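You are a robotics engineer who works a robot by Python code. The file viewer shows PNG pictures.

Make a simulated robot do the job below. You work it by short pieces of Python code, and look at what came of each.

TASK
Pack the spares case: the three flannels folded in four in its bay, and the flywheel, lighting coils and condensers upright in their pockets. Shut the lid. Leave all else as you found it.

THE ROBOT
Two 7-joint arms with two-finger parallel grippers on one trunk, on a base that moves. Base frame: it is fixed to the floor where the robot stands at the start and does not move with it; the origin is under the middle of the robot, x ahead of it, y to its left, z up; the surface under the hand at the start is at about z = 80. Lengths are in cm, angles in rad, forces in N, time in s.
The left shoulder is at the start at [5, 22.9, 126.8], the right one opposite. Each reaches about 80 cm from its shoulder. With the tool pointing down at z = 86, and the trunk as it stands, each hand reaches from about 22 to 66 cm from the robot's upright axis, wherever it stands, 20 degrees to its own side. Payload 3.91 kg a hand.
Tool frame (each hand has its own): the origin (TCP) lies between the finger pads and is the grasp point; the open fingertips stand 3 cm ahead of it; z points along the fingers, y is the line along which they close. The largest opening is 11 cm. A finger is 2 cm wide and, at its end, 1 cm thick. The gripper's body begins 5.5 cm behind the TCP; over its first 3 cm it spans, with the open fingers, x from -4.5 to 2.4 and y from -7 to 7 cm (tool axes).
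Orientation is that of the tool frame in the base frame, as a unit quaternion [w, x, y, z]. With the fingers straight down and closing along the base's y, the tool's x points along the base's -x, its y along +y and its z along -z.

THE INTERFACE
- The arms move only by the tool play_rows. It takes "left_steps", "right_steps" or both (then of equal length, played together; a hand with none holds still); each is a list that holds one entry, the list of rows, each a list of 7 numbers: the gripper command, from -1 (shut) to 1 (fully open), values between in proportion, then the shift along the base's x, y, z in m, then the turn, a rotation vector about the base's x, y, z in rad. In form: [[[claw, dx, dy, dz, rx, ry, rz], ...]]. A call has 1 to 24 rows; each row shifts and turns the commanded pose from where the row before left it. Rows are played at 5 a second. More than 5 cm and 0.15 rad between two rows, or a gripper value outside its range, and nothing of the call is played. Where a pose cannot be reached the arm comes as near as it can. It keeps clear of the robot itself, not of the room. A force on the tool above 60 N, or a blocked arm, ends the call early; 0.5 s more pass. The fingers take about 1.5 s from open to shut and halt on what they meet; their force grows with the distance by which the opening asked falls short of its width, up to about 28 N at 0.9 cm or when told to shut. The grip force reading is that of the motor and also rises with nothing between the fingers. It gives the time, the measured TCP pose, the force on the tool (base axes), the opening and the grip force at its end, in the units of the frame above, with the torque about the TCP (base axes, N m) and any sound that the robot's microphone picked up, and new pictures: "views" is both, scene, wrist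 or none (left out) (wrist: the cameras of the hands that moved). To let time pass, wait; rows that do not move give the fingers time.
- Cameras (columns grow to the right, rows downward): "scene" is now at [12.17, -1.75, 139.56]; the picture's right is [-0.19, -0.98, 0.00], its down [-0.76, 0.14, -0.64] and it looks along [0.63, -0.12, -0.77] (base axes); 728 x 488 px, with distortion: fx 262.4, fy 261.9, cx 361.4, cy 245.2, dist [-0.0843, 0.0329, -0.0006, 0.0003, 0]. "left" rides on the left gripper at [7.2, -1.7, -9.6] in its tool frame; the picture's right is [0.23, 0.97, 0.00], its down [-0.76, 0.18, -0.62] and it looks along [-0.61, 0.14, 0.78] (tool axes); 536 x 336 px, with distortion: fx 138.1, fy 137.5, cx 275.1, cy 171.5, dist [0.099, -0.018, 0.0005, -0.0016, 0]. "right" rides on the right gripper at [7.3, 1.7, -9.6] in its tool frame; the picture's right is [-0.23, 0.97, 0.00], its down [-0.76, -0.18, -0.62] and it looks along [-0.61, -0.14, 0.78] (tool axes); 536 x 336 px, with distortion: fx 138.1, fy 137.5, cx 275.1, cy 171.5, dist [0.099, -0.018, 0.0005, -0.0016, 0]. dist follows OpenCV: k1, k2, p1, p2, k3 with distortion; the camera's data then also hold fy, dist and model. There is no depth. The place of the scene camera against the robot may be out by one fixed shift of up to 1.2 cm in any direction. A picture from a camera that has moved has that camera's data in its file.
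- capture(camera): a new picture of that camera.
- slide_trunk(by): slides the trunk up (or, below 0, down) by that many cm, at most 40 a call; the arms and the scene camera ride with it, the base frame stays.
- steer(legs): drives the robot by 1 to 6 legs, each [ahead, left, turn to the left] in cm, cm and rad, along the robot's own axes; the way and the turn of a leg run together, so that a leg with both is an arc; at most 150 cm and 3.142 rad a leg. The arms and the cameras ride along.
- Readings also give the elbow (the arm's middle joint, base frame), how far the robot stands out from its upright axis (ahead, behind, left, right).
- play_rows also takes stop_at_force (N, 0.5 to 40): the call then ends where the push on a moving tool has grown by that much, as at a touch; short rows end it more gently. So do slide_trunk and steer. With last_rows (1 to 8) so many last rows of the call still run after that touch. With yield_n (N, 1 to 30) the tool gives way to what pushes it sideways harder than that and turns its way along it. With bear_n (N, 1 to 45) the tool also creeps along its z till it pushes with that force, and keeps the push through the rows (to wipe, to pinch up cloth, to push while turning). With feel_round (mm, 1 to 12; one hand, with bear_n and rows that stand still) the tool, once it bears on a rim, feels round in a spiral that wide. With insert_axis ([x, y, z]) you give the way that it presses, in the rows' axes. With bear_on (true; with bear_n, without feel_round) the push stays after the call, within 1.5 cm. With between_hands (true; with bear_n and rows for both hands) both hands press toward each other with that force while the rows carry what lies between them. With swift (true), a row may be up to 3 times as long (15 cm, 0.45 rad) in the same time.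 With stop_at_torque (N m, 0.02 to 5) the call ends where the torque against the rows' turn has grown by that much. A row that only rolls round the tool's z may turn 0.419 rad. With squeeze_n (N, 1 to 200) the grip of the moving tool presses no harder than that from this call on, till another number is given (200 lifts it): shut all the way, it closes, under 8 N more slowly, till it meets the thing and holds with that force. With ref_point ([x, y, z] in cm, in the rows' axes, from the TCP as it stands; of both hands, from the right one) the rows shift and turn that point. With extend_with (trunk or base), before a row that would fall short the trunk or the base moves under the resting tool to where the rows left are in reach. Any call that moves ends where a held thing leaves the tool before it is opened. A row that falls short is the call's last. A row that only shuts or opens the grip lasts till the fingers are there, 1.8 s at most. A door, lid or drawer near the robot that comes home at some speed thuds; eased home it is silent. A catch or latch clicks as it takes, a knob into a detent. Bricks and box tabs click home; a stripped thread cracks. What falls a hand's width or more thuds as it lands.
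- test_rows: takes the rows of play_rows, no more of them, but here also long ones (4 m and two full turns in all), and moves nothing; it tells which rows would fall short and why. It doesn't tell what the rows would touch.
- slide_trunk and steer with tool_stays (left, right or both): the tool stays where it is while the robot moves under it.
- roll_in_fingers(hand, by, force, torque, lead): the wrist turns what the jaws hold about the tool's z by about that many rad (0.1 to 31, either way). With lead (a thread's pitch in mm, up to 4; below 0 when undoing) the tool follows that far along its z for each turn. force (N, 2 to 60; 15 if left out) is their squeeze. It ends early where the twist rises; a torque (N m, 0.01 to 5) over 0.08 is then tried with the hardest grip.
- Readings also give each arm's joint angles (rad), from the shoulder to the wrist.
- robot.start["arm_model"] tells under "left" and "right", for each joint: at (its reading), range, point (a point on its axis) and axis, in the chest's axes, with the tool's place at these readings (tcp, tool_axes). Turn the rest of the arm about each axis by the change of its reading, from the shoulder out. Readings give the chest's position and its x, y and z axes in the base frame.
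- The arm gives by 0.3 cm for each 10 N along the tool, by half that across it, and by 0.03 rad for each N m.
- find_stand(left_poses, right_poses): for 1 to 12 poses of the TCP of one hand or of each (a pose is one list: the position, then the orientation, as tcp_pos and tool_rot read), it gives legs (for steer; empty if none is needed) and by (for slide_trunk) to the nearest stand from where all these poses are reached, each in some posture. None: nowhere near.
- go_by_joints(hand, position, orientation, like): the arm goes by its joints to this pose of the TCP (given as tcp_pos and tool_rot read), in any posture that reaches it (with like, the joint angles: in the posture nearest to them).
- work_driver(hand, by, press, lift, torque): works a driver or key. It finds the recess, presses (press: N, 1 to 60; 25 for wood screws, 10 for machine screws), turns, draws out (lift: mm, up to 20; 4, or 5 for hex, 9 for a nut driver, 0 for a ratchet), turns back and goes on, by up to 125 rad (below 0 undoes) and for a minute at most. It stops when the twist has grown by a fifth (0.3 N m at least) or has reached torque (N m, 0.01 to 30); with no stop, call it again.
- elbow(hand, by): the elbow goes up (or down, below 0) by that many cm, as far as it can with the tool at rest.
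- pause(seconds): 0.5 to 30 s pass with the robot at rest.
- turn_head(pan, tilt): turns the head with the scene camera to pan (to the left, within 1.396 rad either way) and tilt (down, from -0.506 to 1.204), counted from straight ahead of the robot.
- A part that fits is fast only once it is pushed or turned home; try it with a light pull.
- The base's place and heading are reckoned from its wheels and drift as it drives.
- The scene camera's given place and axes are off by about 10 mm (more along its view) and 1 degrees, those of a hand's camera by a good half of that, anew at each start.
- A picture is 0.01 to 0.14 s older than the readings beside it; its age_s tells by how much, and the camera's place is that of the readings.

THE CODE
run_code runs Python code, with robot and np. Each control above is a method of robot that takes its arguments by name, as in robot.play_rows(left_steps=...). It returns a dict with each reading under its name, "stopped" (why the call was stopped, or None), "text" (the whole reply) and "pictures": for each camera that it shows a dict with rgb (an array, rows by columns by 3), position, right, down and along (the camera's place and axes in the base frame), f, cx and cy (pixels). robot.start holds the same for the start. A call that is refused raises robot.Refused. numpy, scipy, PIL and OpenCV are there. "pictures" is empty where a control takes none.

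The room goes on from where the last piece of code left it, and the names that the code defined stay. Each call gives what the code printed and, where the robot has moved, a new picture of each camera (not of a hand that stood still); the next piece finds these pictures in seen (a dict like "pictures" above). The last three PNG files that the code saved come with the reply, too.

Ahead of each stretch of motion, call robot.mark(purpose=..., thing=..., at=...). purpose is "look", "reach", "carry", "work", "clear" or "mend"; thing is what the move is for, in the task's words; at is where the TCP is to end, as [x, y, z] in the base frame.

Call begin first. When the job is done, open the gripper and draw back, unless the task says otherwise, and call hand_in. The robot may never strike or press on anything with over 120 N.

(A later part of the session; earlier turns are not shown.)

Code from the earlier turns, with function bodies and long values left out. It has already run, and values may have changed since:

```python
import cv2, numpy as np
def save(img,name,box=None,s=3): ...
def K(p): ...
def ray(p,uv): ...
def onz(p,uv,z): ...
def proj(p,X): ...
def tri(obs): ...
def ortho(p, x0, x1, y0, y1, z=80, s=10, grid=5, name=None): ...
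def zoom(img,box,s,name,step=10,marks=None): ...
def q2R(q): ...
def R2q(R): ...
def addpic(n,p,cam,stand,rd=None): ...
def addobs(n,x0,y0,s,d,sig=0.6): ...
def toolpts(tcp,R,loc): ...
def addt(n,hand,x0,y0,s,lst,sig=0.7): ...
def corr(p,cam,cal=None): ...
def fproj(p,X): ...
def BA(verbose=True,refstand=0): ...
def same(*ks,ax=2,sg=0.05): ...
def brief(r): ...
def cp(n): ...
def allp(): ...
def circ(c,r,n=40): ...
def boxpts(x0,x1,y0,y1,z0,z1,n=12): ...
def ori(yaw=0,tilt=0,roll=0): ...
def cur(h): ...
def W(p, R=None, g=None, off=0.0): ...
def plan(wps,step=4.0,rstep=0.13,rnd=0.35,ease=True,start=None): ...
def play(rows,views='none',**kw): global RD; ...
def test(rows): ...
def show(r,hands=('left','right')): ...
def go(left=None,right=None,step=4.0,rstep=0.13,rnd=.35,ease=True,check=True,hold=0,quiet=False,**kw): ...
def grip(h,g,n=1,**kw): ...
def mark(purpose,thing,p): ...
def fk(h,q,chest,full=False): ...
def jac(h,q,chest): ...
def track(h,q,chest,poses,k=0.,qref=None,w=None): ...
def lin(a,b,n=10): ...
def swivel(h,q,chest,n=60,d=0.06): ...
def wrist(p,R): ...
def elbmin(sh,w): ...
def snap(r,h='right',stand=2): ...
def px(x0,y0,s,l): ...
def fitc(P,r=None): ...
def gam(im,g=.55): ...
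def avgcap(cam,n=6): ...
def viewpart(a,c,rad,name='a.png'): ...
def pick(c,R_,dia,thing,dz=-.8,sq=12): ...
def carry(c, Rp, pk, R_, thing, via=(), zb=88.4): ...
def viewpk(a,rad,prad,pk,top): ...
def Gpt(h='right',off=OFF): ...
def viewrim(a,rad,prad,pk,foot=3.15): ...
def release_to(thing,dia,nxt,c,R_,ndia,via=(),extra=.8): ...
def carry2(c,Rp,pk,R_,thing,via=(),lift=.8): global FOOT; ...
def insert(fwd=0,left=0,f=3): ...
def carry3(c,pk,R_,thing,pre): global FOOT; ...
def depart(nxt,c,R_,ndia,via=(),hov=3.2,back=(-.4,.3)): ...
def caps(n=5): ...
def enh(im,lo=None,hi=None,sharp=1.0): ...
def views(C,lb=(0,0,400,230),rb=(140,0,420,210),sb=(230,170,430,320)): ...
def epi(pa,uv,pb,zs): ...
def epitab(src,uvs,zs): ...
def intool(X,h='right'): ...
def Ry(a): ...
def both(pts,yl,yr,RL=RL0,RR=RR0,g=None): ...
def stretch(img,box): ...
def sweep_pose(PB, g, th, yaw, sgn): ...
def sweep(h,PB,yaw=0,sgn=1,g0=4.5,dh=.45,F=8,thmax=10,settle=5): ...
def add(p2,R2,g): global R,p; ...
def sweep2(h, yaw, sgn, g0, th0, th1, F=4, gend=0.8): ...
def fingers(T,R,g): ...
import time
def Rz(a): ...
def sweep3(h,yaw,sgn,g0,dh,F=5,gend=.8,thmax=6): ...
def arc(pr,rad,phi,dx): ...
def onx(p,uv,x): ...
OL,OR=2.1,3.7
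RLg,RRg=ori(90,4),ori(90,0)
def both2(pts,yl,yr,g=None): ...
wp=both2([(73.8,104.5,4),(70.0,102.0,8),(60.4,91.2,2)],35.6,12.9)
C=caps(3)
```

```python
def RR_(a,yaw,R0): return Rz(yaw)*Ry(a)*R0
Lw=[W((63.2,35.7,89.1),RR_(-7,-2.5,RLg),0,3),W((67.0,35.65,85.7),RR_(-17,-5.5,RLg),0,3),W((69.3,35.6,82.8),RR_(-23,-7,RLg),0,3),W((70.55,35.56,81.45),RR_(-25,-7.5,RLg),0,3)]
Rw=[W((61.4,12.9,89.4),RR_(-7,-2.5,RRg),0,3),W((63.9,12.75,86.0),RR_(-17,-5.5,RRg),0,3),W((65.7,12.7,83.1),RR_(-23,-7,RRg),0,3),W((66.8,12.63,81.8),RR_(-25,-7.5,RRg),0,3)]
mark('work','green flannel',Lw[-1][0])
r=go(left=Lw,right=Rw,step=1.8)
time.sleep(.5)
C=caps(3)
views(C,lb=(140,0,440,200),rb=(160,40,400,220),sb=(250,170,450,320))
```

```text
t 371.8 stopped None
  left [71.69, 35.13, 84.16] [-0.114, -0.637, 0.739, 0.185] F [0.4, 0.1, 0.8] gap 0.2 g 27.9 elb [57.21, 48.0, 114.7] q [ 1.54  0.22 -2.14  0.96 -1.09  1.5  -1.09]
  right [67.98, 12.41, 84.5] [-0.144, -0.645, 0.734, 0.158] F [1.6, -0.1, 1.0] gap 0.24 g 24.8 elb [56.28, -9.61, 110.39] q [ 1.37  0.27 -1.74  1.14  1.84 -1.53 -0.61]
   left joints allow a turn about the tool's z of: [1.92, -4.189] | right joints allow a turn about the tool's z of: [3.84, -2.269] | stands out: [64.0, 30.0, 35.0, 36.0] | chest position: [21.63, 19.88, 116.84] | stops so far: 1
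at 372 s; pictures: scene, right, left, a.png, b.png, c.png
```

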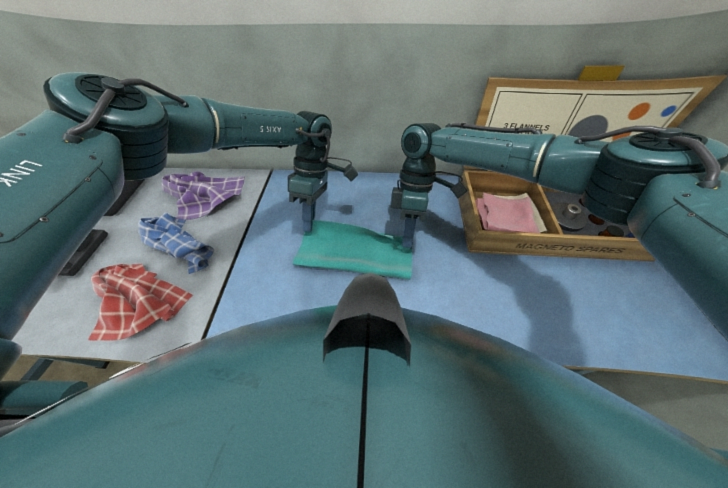

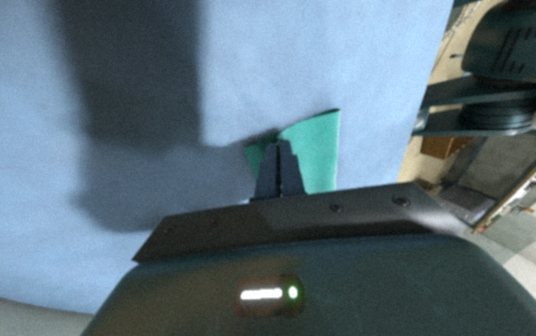

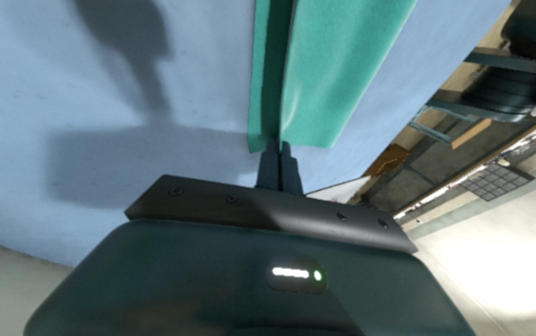

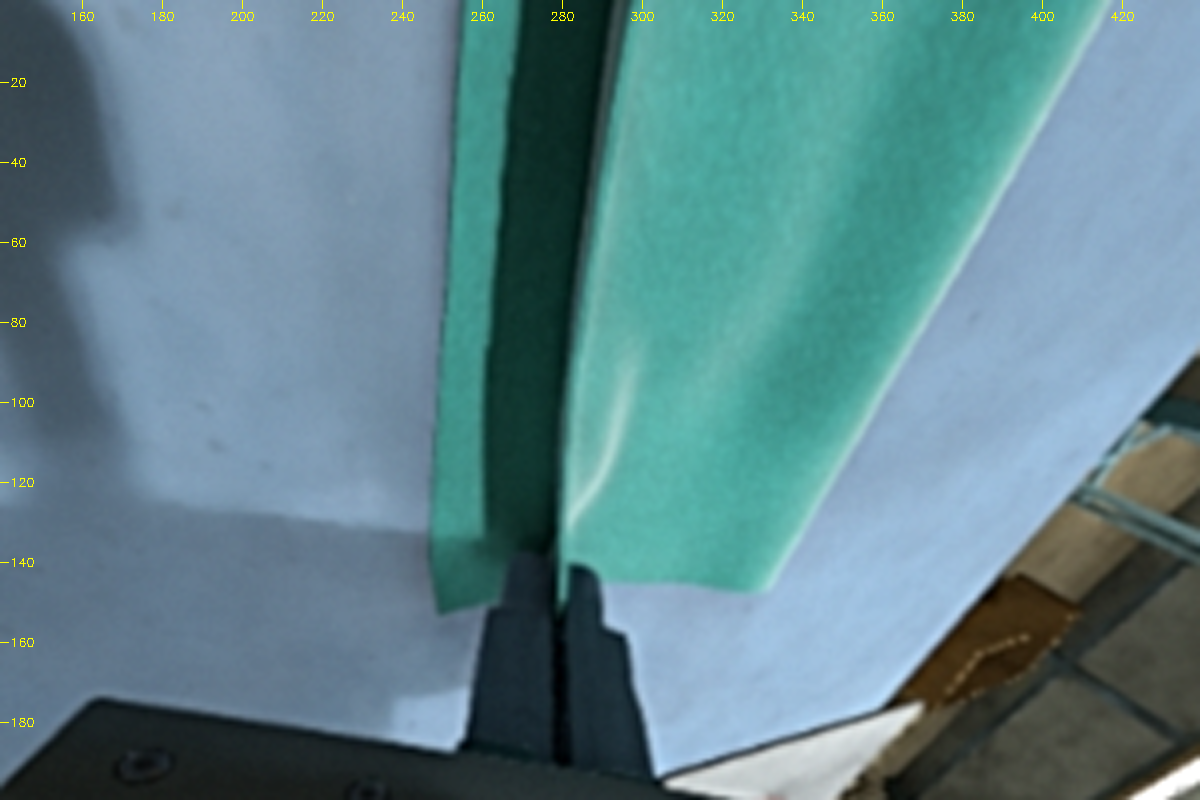

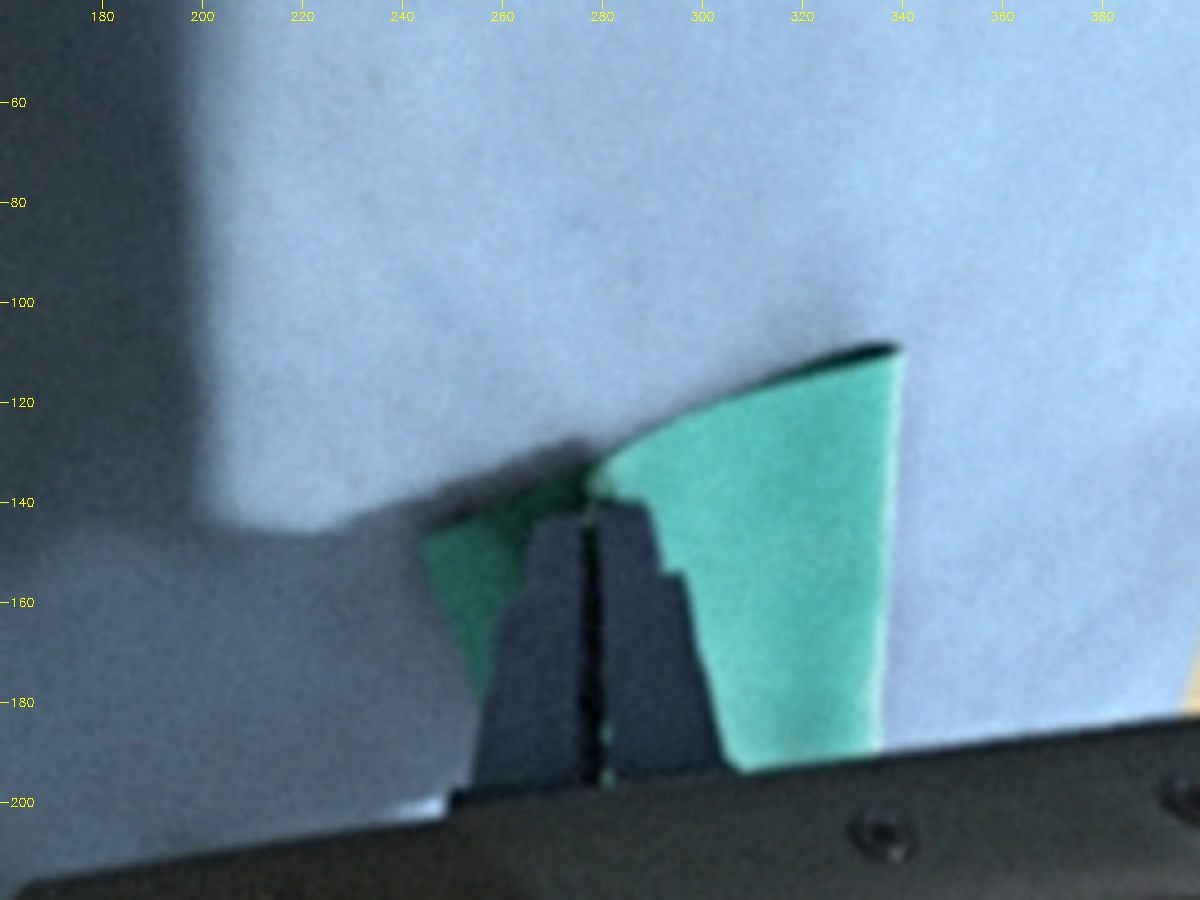

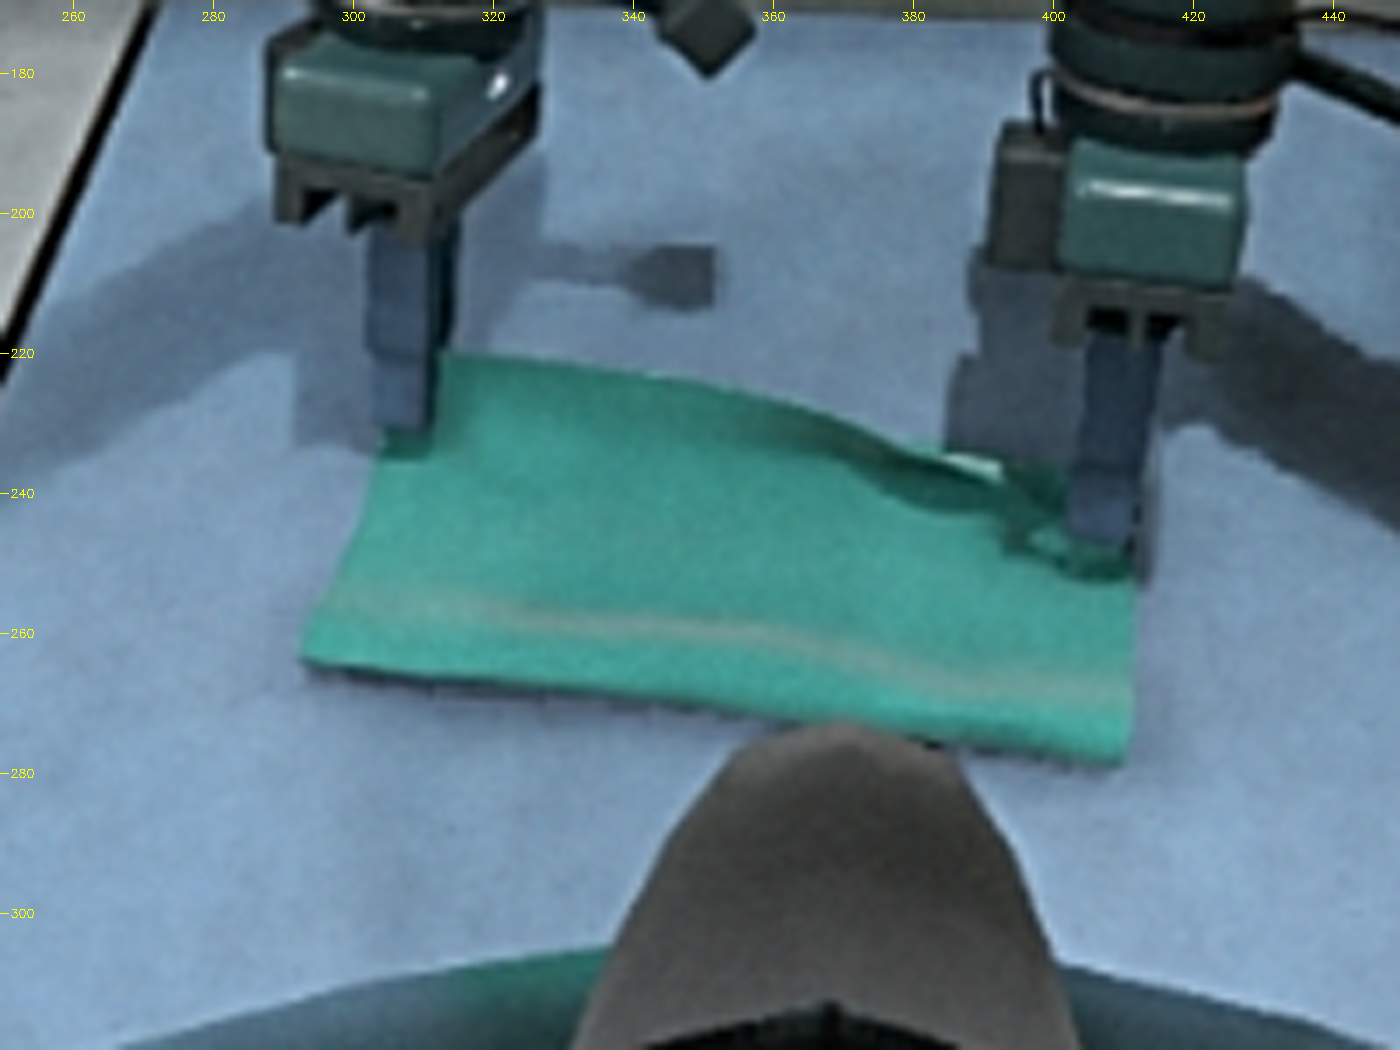

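```python
print('L corner',onz(C['left'],(249,152.5),80.0),'tips',Gpt('left',3))
print('R corner',onz(C['right'],(244,147.5),80.4),'tips',Gpt('right',3))
print('fold L',onz(C['left'],(331,147),80.5),'fold R',onz(C['right'],(340,109.5),80.9))
pl,Rl=cur('left');pr,Rr=cur('right')
w=np.array([.131,.991,0]);e=np.array([.991,-.131,0]);up=np.array([0,0,1.])
mark('clear','green flannel',pl+2.6*w+2.6*up)
r=grip(['left','right'],1.4,2)
r=go(left=[W(pl+1.6*w+.6*up+.2*e,Rl,1.5),W(pl+2.8*w+2.6*up+.6*e,Rl,1.6)],right=[W(pr-1.6*w+.6*up+.2*e,Rr,1.5),W(pr-2.8*w+2.8*up+.6*e,Rr,1.6)],step=1.0)
time.sleep(.7)
C=caps(3)
views(C,lb=(140,0,440,200),rb=(160,40,400,220),sb=(250,170,450,320))
```

```text
L corner [73.085 36.687 80.   ] tips [70.476 35.515 81.444]
R corner [69.692 11.133 80.4  ] tips [66.735 12.548 81.774]
fold L [61.283 37.816 80.5  ] fold R [58.475 12.558 80.9  ]
t 377.3 stopped None
  left [71.7, 35.14, 84.17] [-0.115, -0.637, 0.739, 0.184] F [0.6, 0.4, 0.8] gap 1.39 g 0.1 elb [57.2, 47.99, 114.79] q [ 1.54  0.22 -2.14  0.97 -1.09  1.5  -1.09]
  right [68.01, 12.43, 84.5] [-0.147, -0.644, 0.733, 0.16] F [1.7, -0.2, 0.7] gap 1.44 g 0.0 elb [56.31, -9.4, 110.41] q [ 1.37  0.27 -1.74  1.12  1.85 -1.54 -0.62]
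   left joints allow a turn about the tool's z of: [1.92, -4.189] | right joints allow a turn about the tool's z of: [3.84, -2.269] | stands out: [64.0, 30.0, 35.0, 36.0] | chest position: [21.63, 19.9, 116.84] | stops so far: 1
t 379.1 stopped None
  left [72.74, 37.87, 86.76] [-0.115, -0.638, 0.739, 0.184] F [0.5, 0.4, 0.7] gap 1.39 g 0.0 elb [56.91, 49.69, 116.2] q [ 1.59  0.28 -2.13  0.98 -1.09  1.55 -1.13]
  right [68.24, 9.68, 87.35] [-0.144, -0.645, 0.734, 0.158] F [1.6, -0.1, 0.6] gap 1.44 g 0.0 elb [55.88, -12.09, 112.28] q [ 1.43  0.36 -1.74  1.22  1.88 -1.57 -0.62]
   left joints allow a turn about the tool's z of: [1.92, -4.189] | right joints allow a turn about the tool's z of: [3.84, -2.269] | stands out: [64.0, 30.0, 37.0, 39.0] | chest position: [21.63, 19.87, 116.8] | stops so far: 1
at 379 s; pictures: scene, right, left, a.png, b.png, c.png
```

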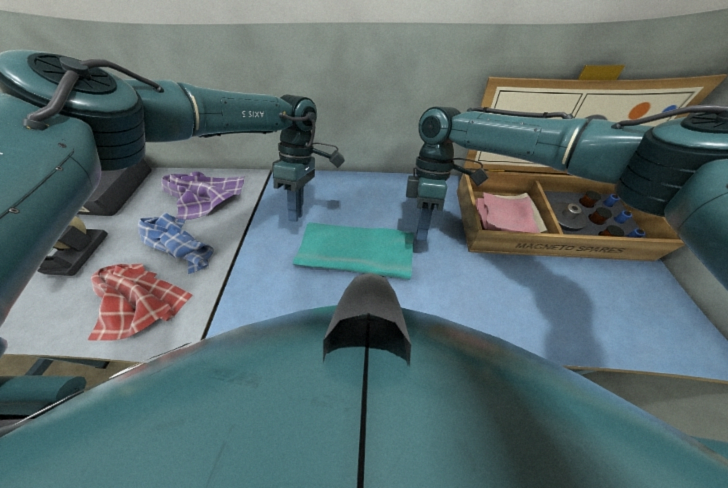

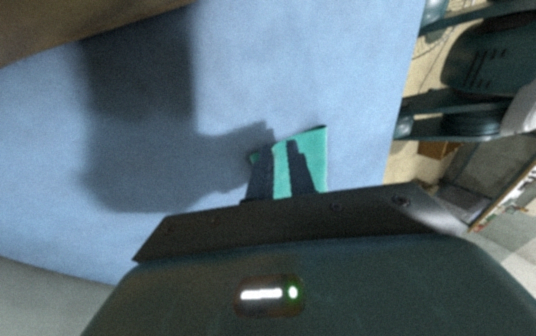

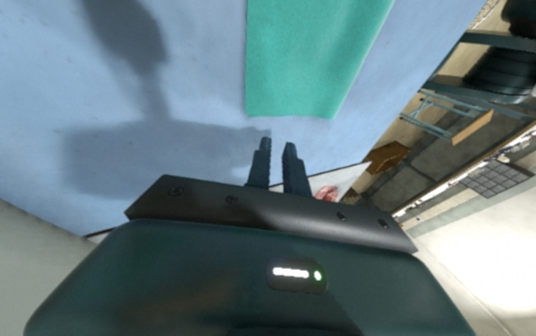

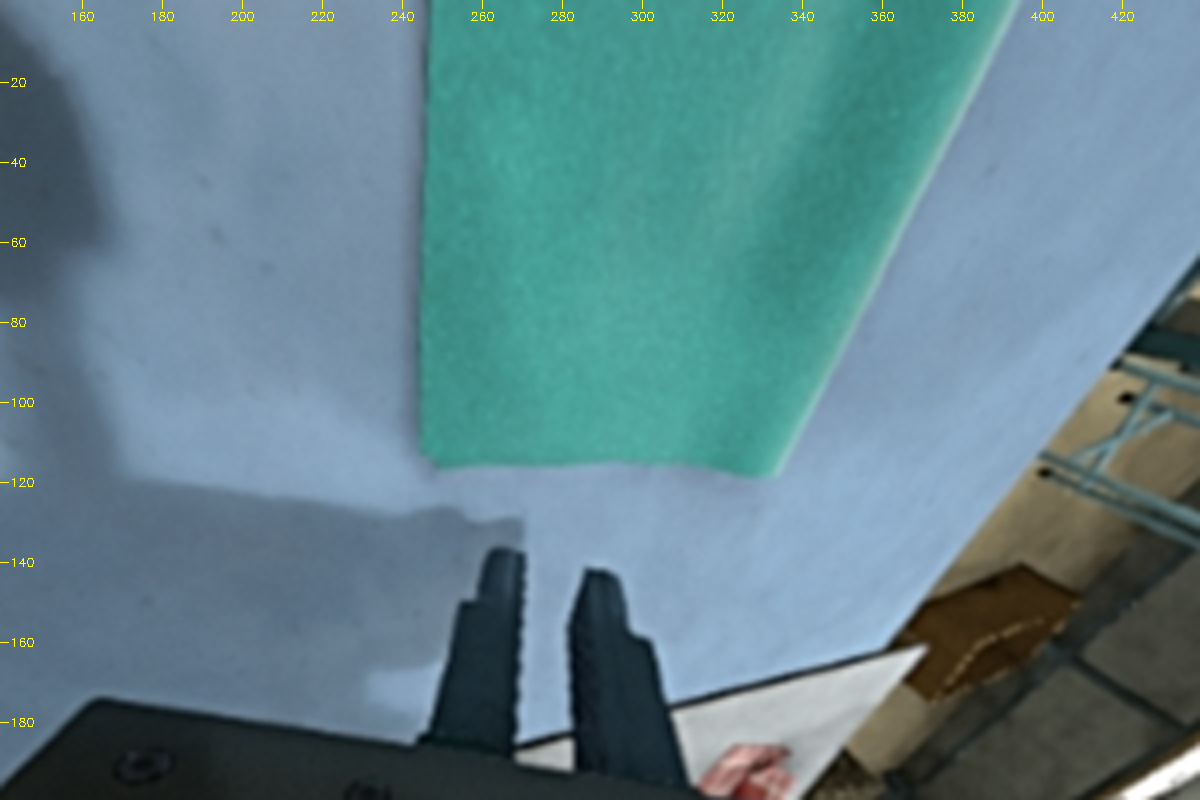

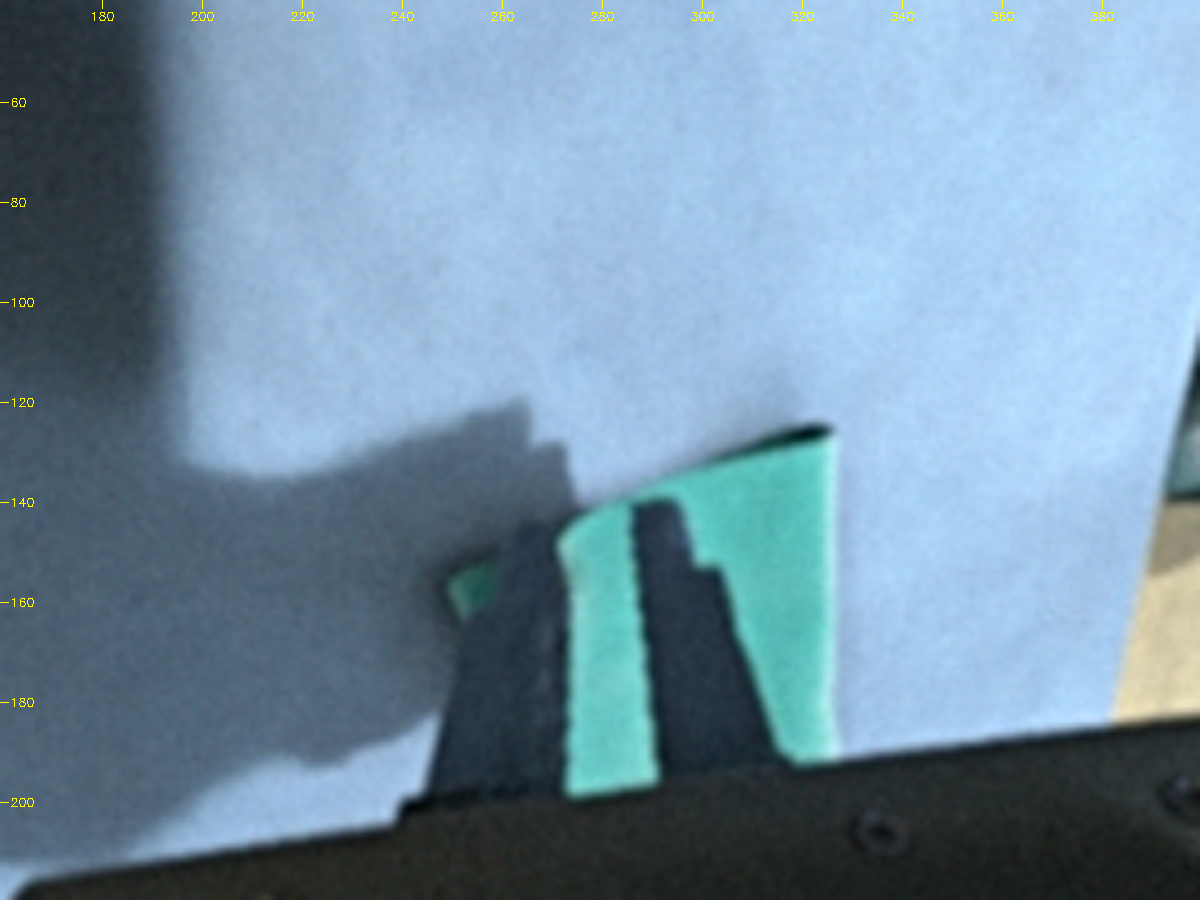

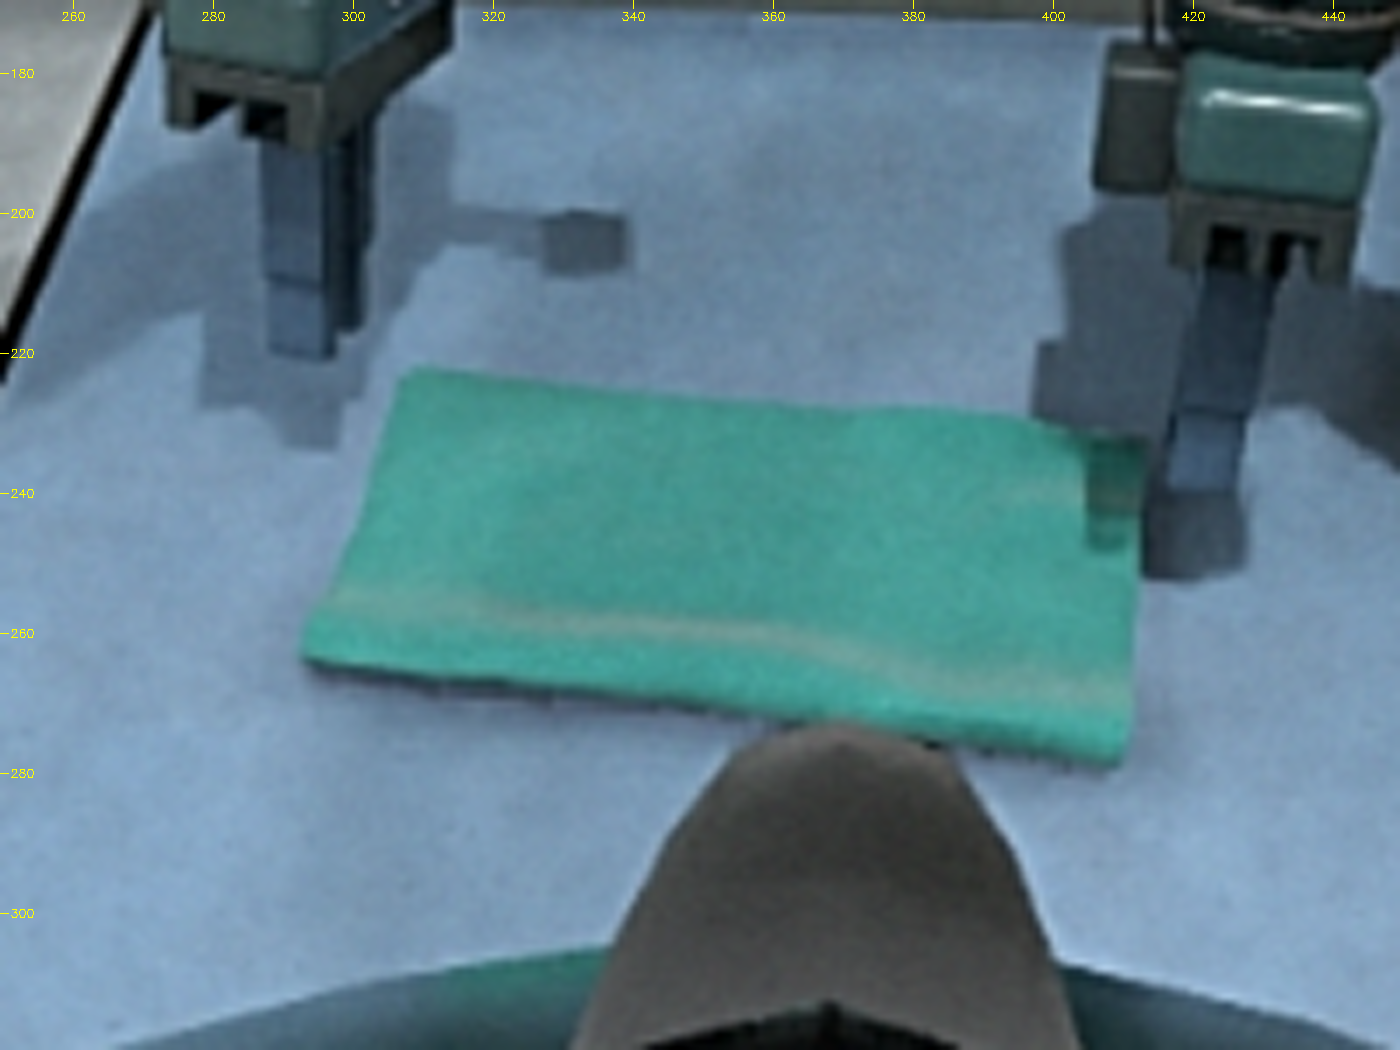

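```python
print('L far',onz(C['left'],(245,113.5),80.3),onz(C['left'],(249,117),80.0),onz(C['scene'],(307.5,222.5),80.3))
print('L fold',onz(C['left'],(334,118.5),80.5),onz(C['scene'],(292.5,264),80.5))
print('L mid',onz(C['left'],(290,115),80.3))
print('R far',onz(C['right'],(249,155.5),80.8),onz(C['scene'],(413.5,232),80.6))
print('R fold',onz(C['right'],(326,126),80.9),onz(C['scene'],(410,279),80.5))
print('R mid',onz(C['right'],(298,135),80.7),onz(C['right'],(285,139),80.7),onz(C['scene'],(412,255),80.3))
ortho(C['scene'],52,80,4,44,80.3,30,2,'c.png')
zoom(enh(C['right']['rgb'],sharp=.5),(235,110,340,200),10,'b.png',10)
```

```text
L far [73.748 36.06  80.3  ] [73.265 36.603 80.   ] [73.363 36.088 80.3  ]
L fold [61.209 37.663 80.5  ] [61.361 37.293 80.5  ]
L mid [68.306 36.611 80.3  ]
R far [69.889 10.654 80.8  ] [71.16  10.612 80.6  ]
R fold [58.578 12.518 80.9  ] [58.805 12.057 80.5  ]
R mid [62.818 11.634 80.7  ] [64.723 11.18  80.7  ] [64.911 11.279 80.3  ]
at 379 s; pictures: c.png, b.png
```

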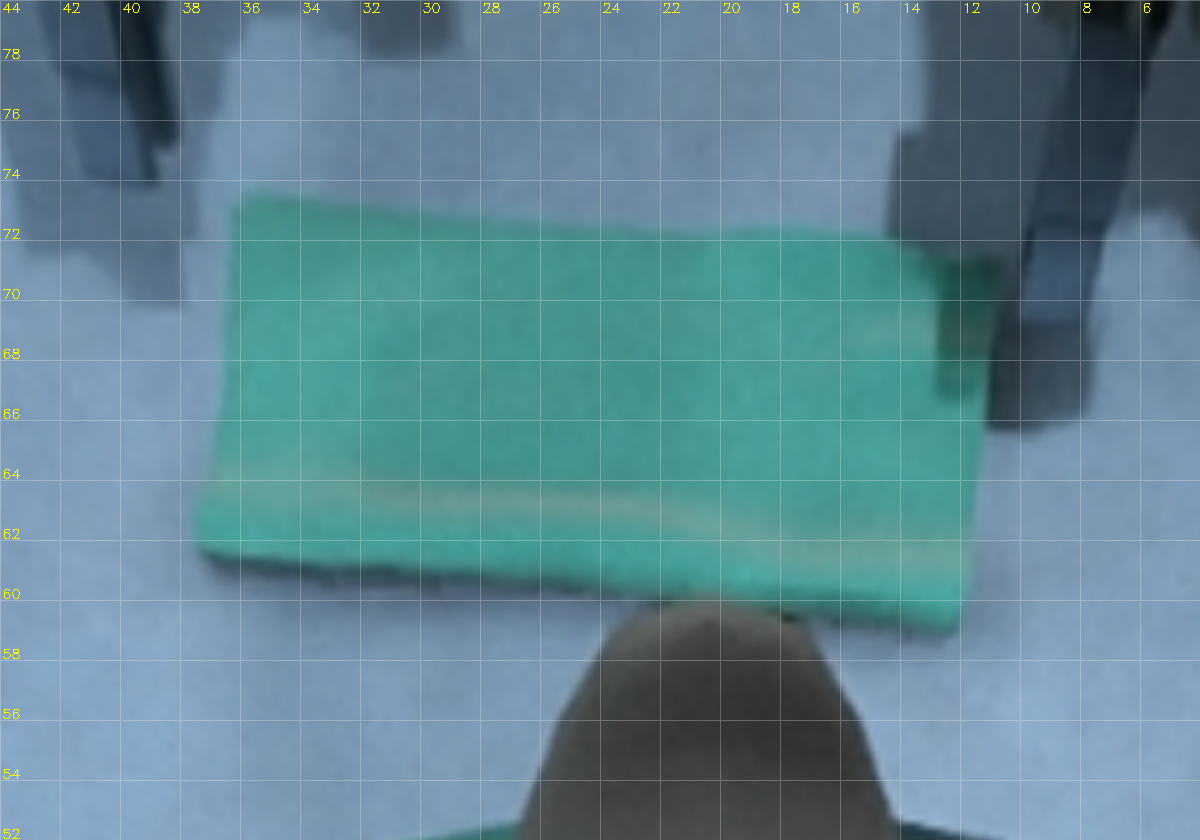

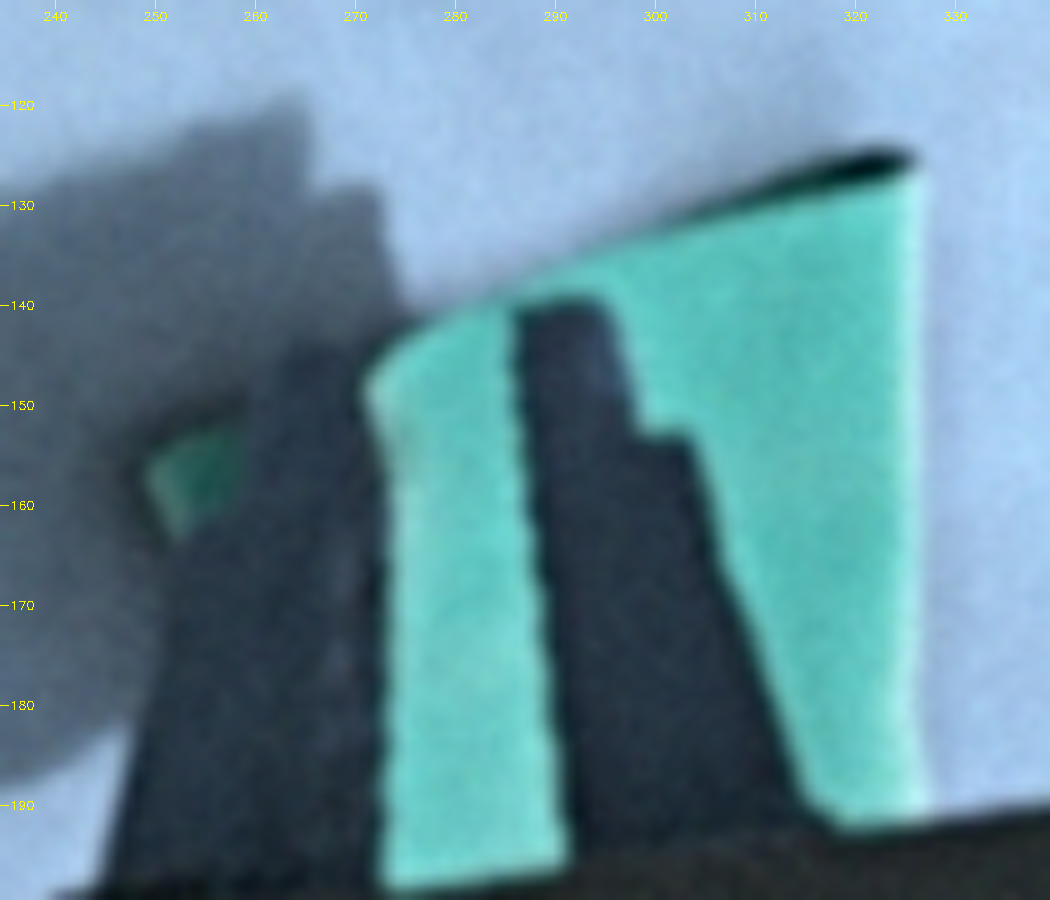

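```python
YW=-6
w=Rz(YW).apply([0,1,0]);e=Rz(YW).apply([1,0,0])
ER=np.array([64.7,11.3,80.3]);EL=np.array([67.4,36.8,80.3])
p,R=sweep_pose(ER+3.75*w,4.4,1.8,YW,1)
mark('reach','green flannel',p)
Lw=[W((69,30,90),Rz(-30)*Ry(-14)*RLg,3),W(p+[0.6,5,5.2],ori(YW+12),4.4),W(p+[0,0,3.5],R,4.4)]
Rw=[W((66.5,6,91.5),Rz(-30)*Ry(-14)*RRg,2.5),W((62.5,-3,94),ori(YW+22),4.2),W((60.5,-7.5,94),ori(YW),4.2)]
r=go(left=Lw,right=Rw,step=3.2)
C=caps(3)
views(C,lb=(140,30,420,210),rb=(200,20,536,220),sb=(280,170,480,320))
```

```text
t 382.6 stopped None
  left [64.88, 12.64, 86.74] [0.003, 0.054, 0.998, 0.017] F [0.6, 0.5, 0.8] gap 4.4 g 0.2 elb [57.48, 38.7, 117.39] q [ 1.62 -0.07 -2.    1.35 -1.44  1.2  -1.87]
  right [60.52, -7.58, 93.94] [0.004, 0.054, 0.999, 0.001] F [0.2, -0.4, -0.1] gap 4.14 g 0.0 elb [41.28, -30.4, 117.92] q [ 1.68  1.14 -1.83  2.08  1.52 -1.4   1.05]
   left joints allow a turn about the tool's z of: [1.047, -5.061] | right joints allow a turn about the tool's z of: [1.92, -4.014] | stands out: [48.0, 30.0, 30.0, 57.0] | chest position: [21.64, 19.89, 116.85] | stops so far: 1
at 383 s; pictures: scene, right, left, a.png, b.png, c.png
```

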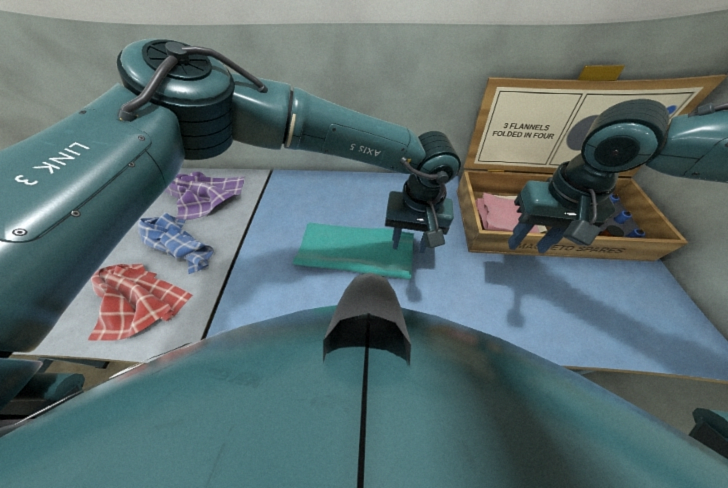

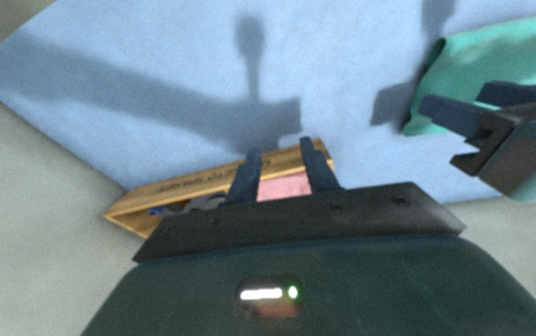

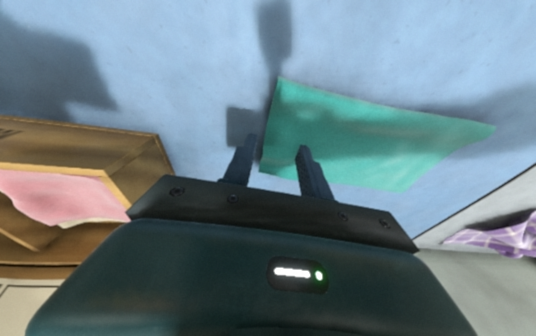

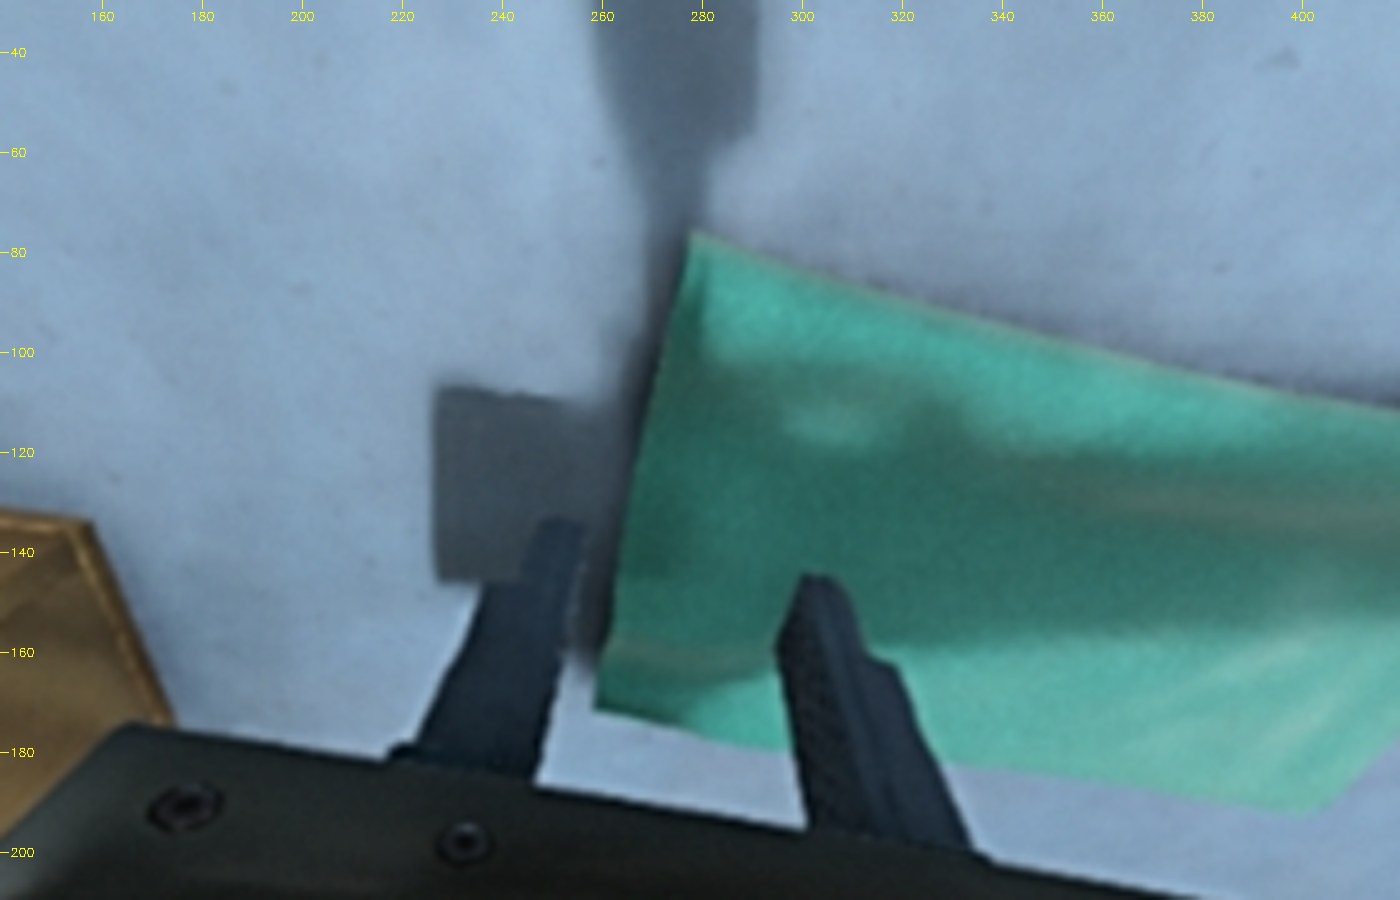

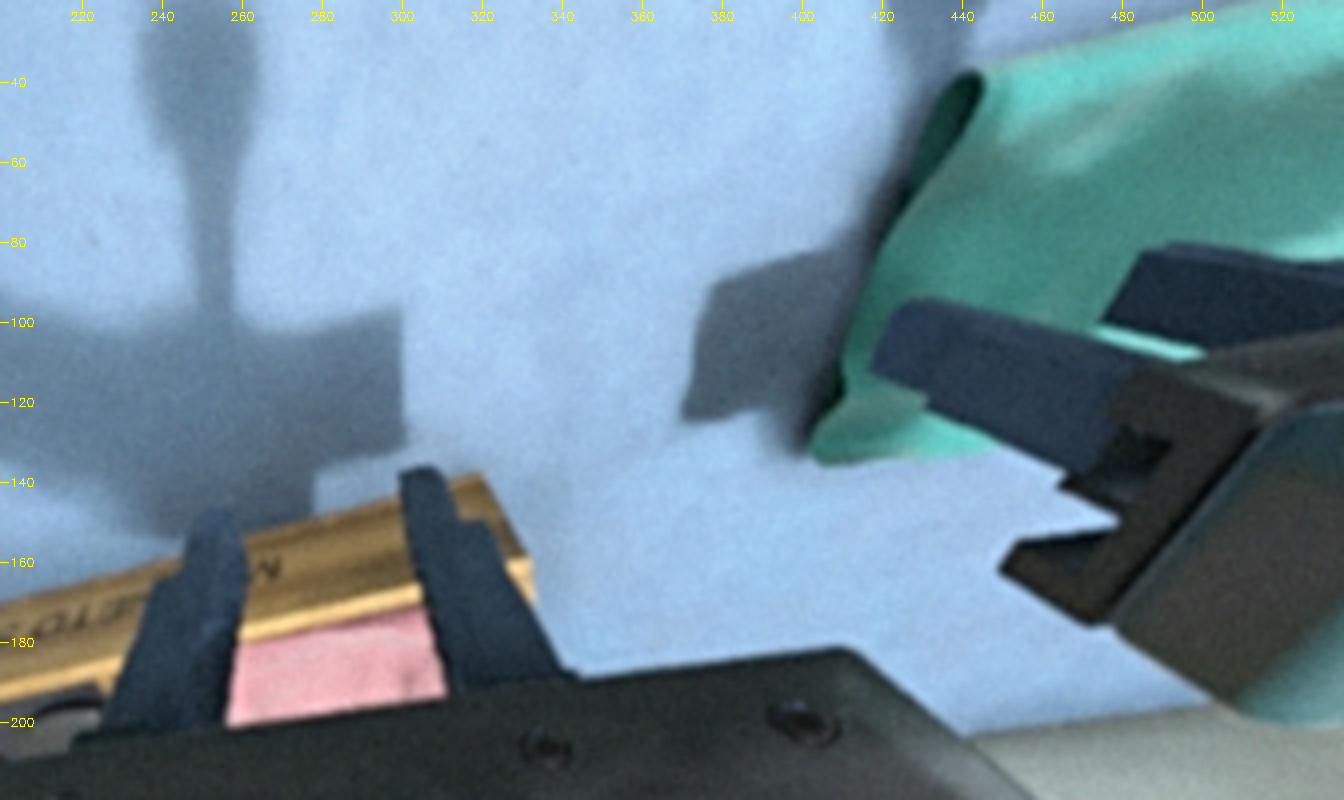

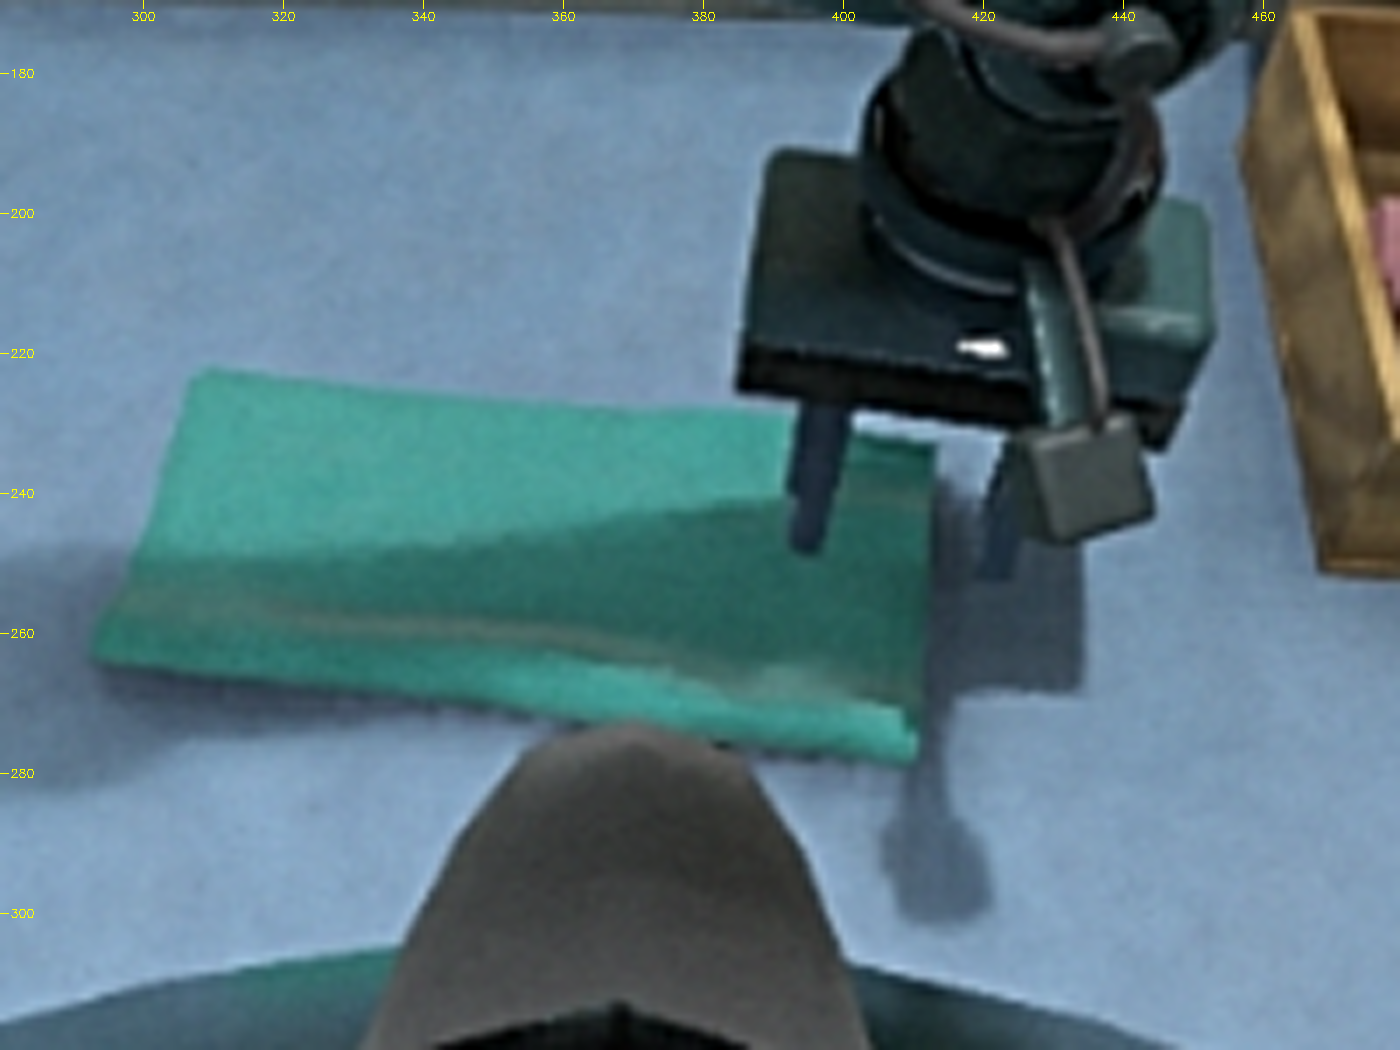

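```python
C=caps(8)
zoom(gam(enh(C['right']['rgb'],sharp=.6),.6),(385,85,465,150),16,'b.png',10)
zoom(gam(enh(C['left']['rgb'],sharp=.6),.7),(245,135,335,195),14,'a.png',10)
zoom(gam(enh(C['scene']['rgb'],sharp=.6),.7),(370,220,425,260),20,'c.png',10)
print([np.round(onz(C['left'],uv,80.3),1) for uv in((278,76),(270,106),(265,128),(262,150),(258.5,171),(275,174),(296,179),(335,183))])
```

```text
[array([59.2, 12.2, 80.3]), array([61.8, 11.7, 80.3]), array([64.3, 11.3, 80.3]), array([67.4, 11.1, 80.3]), array([71.2, 10.8, 80.3]), array([71.5, 13.4, 80.3]), array([72.2, 16.9, 80.3]), array([72.5, 23.5, 80.3])]
at 383 s; pictures: b.png, a.png, c.png
```

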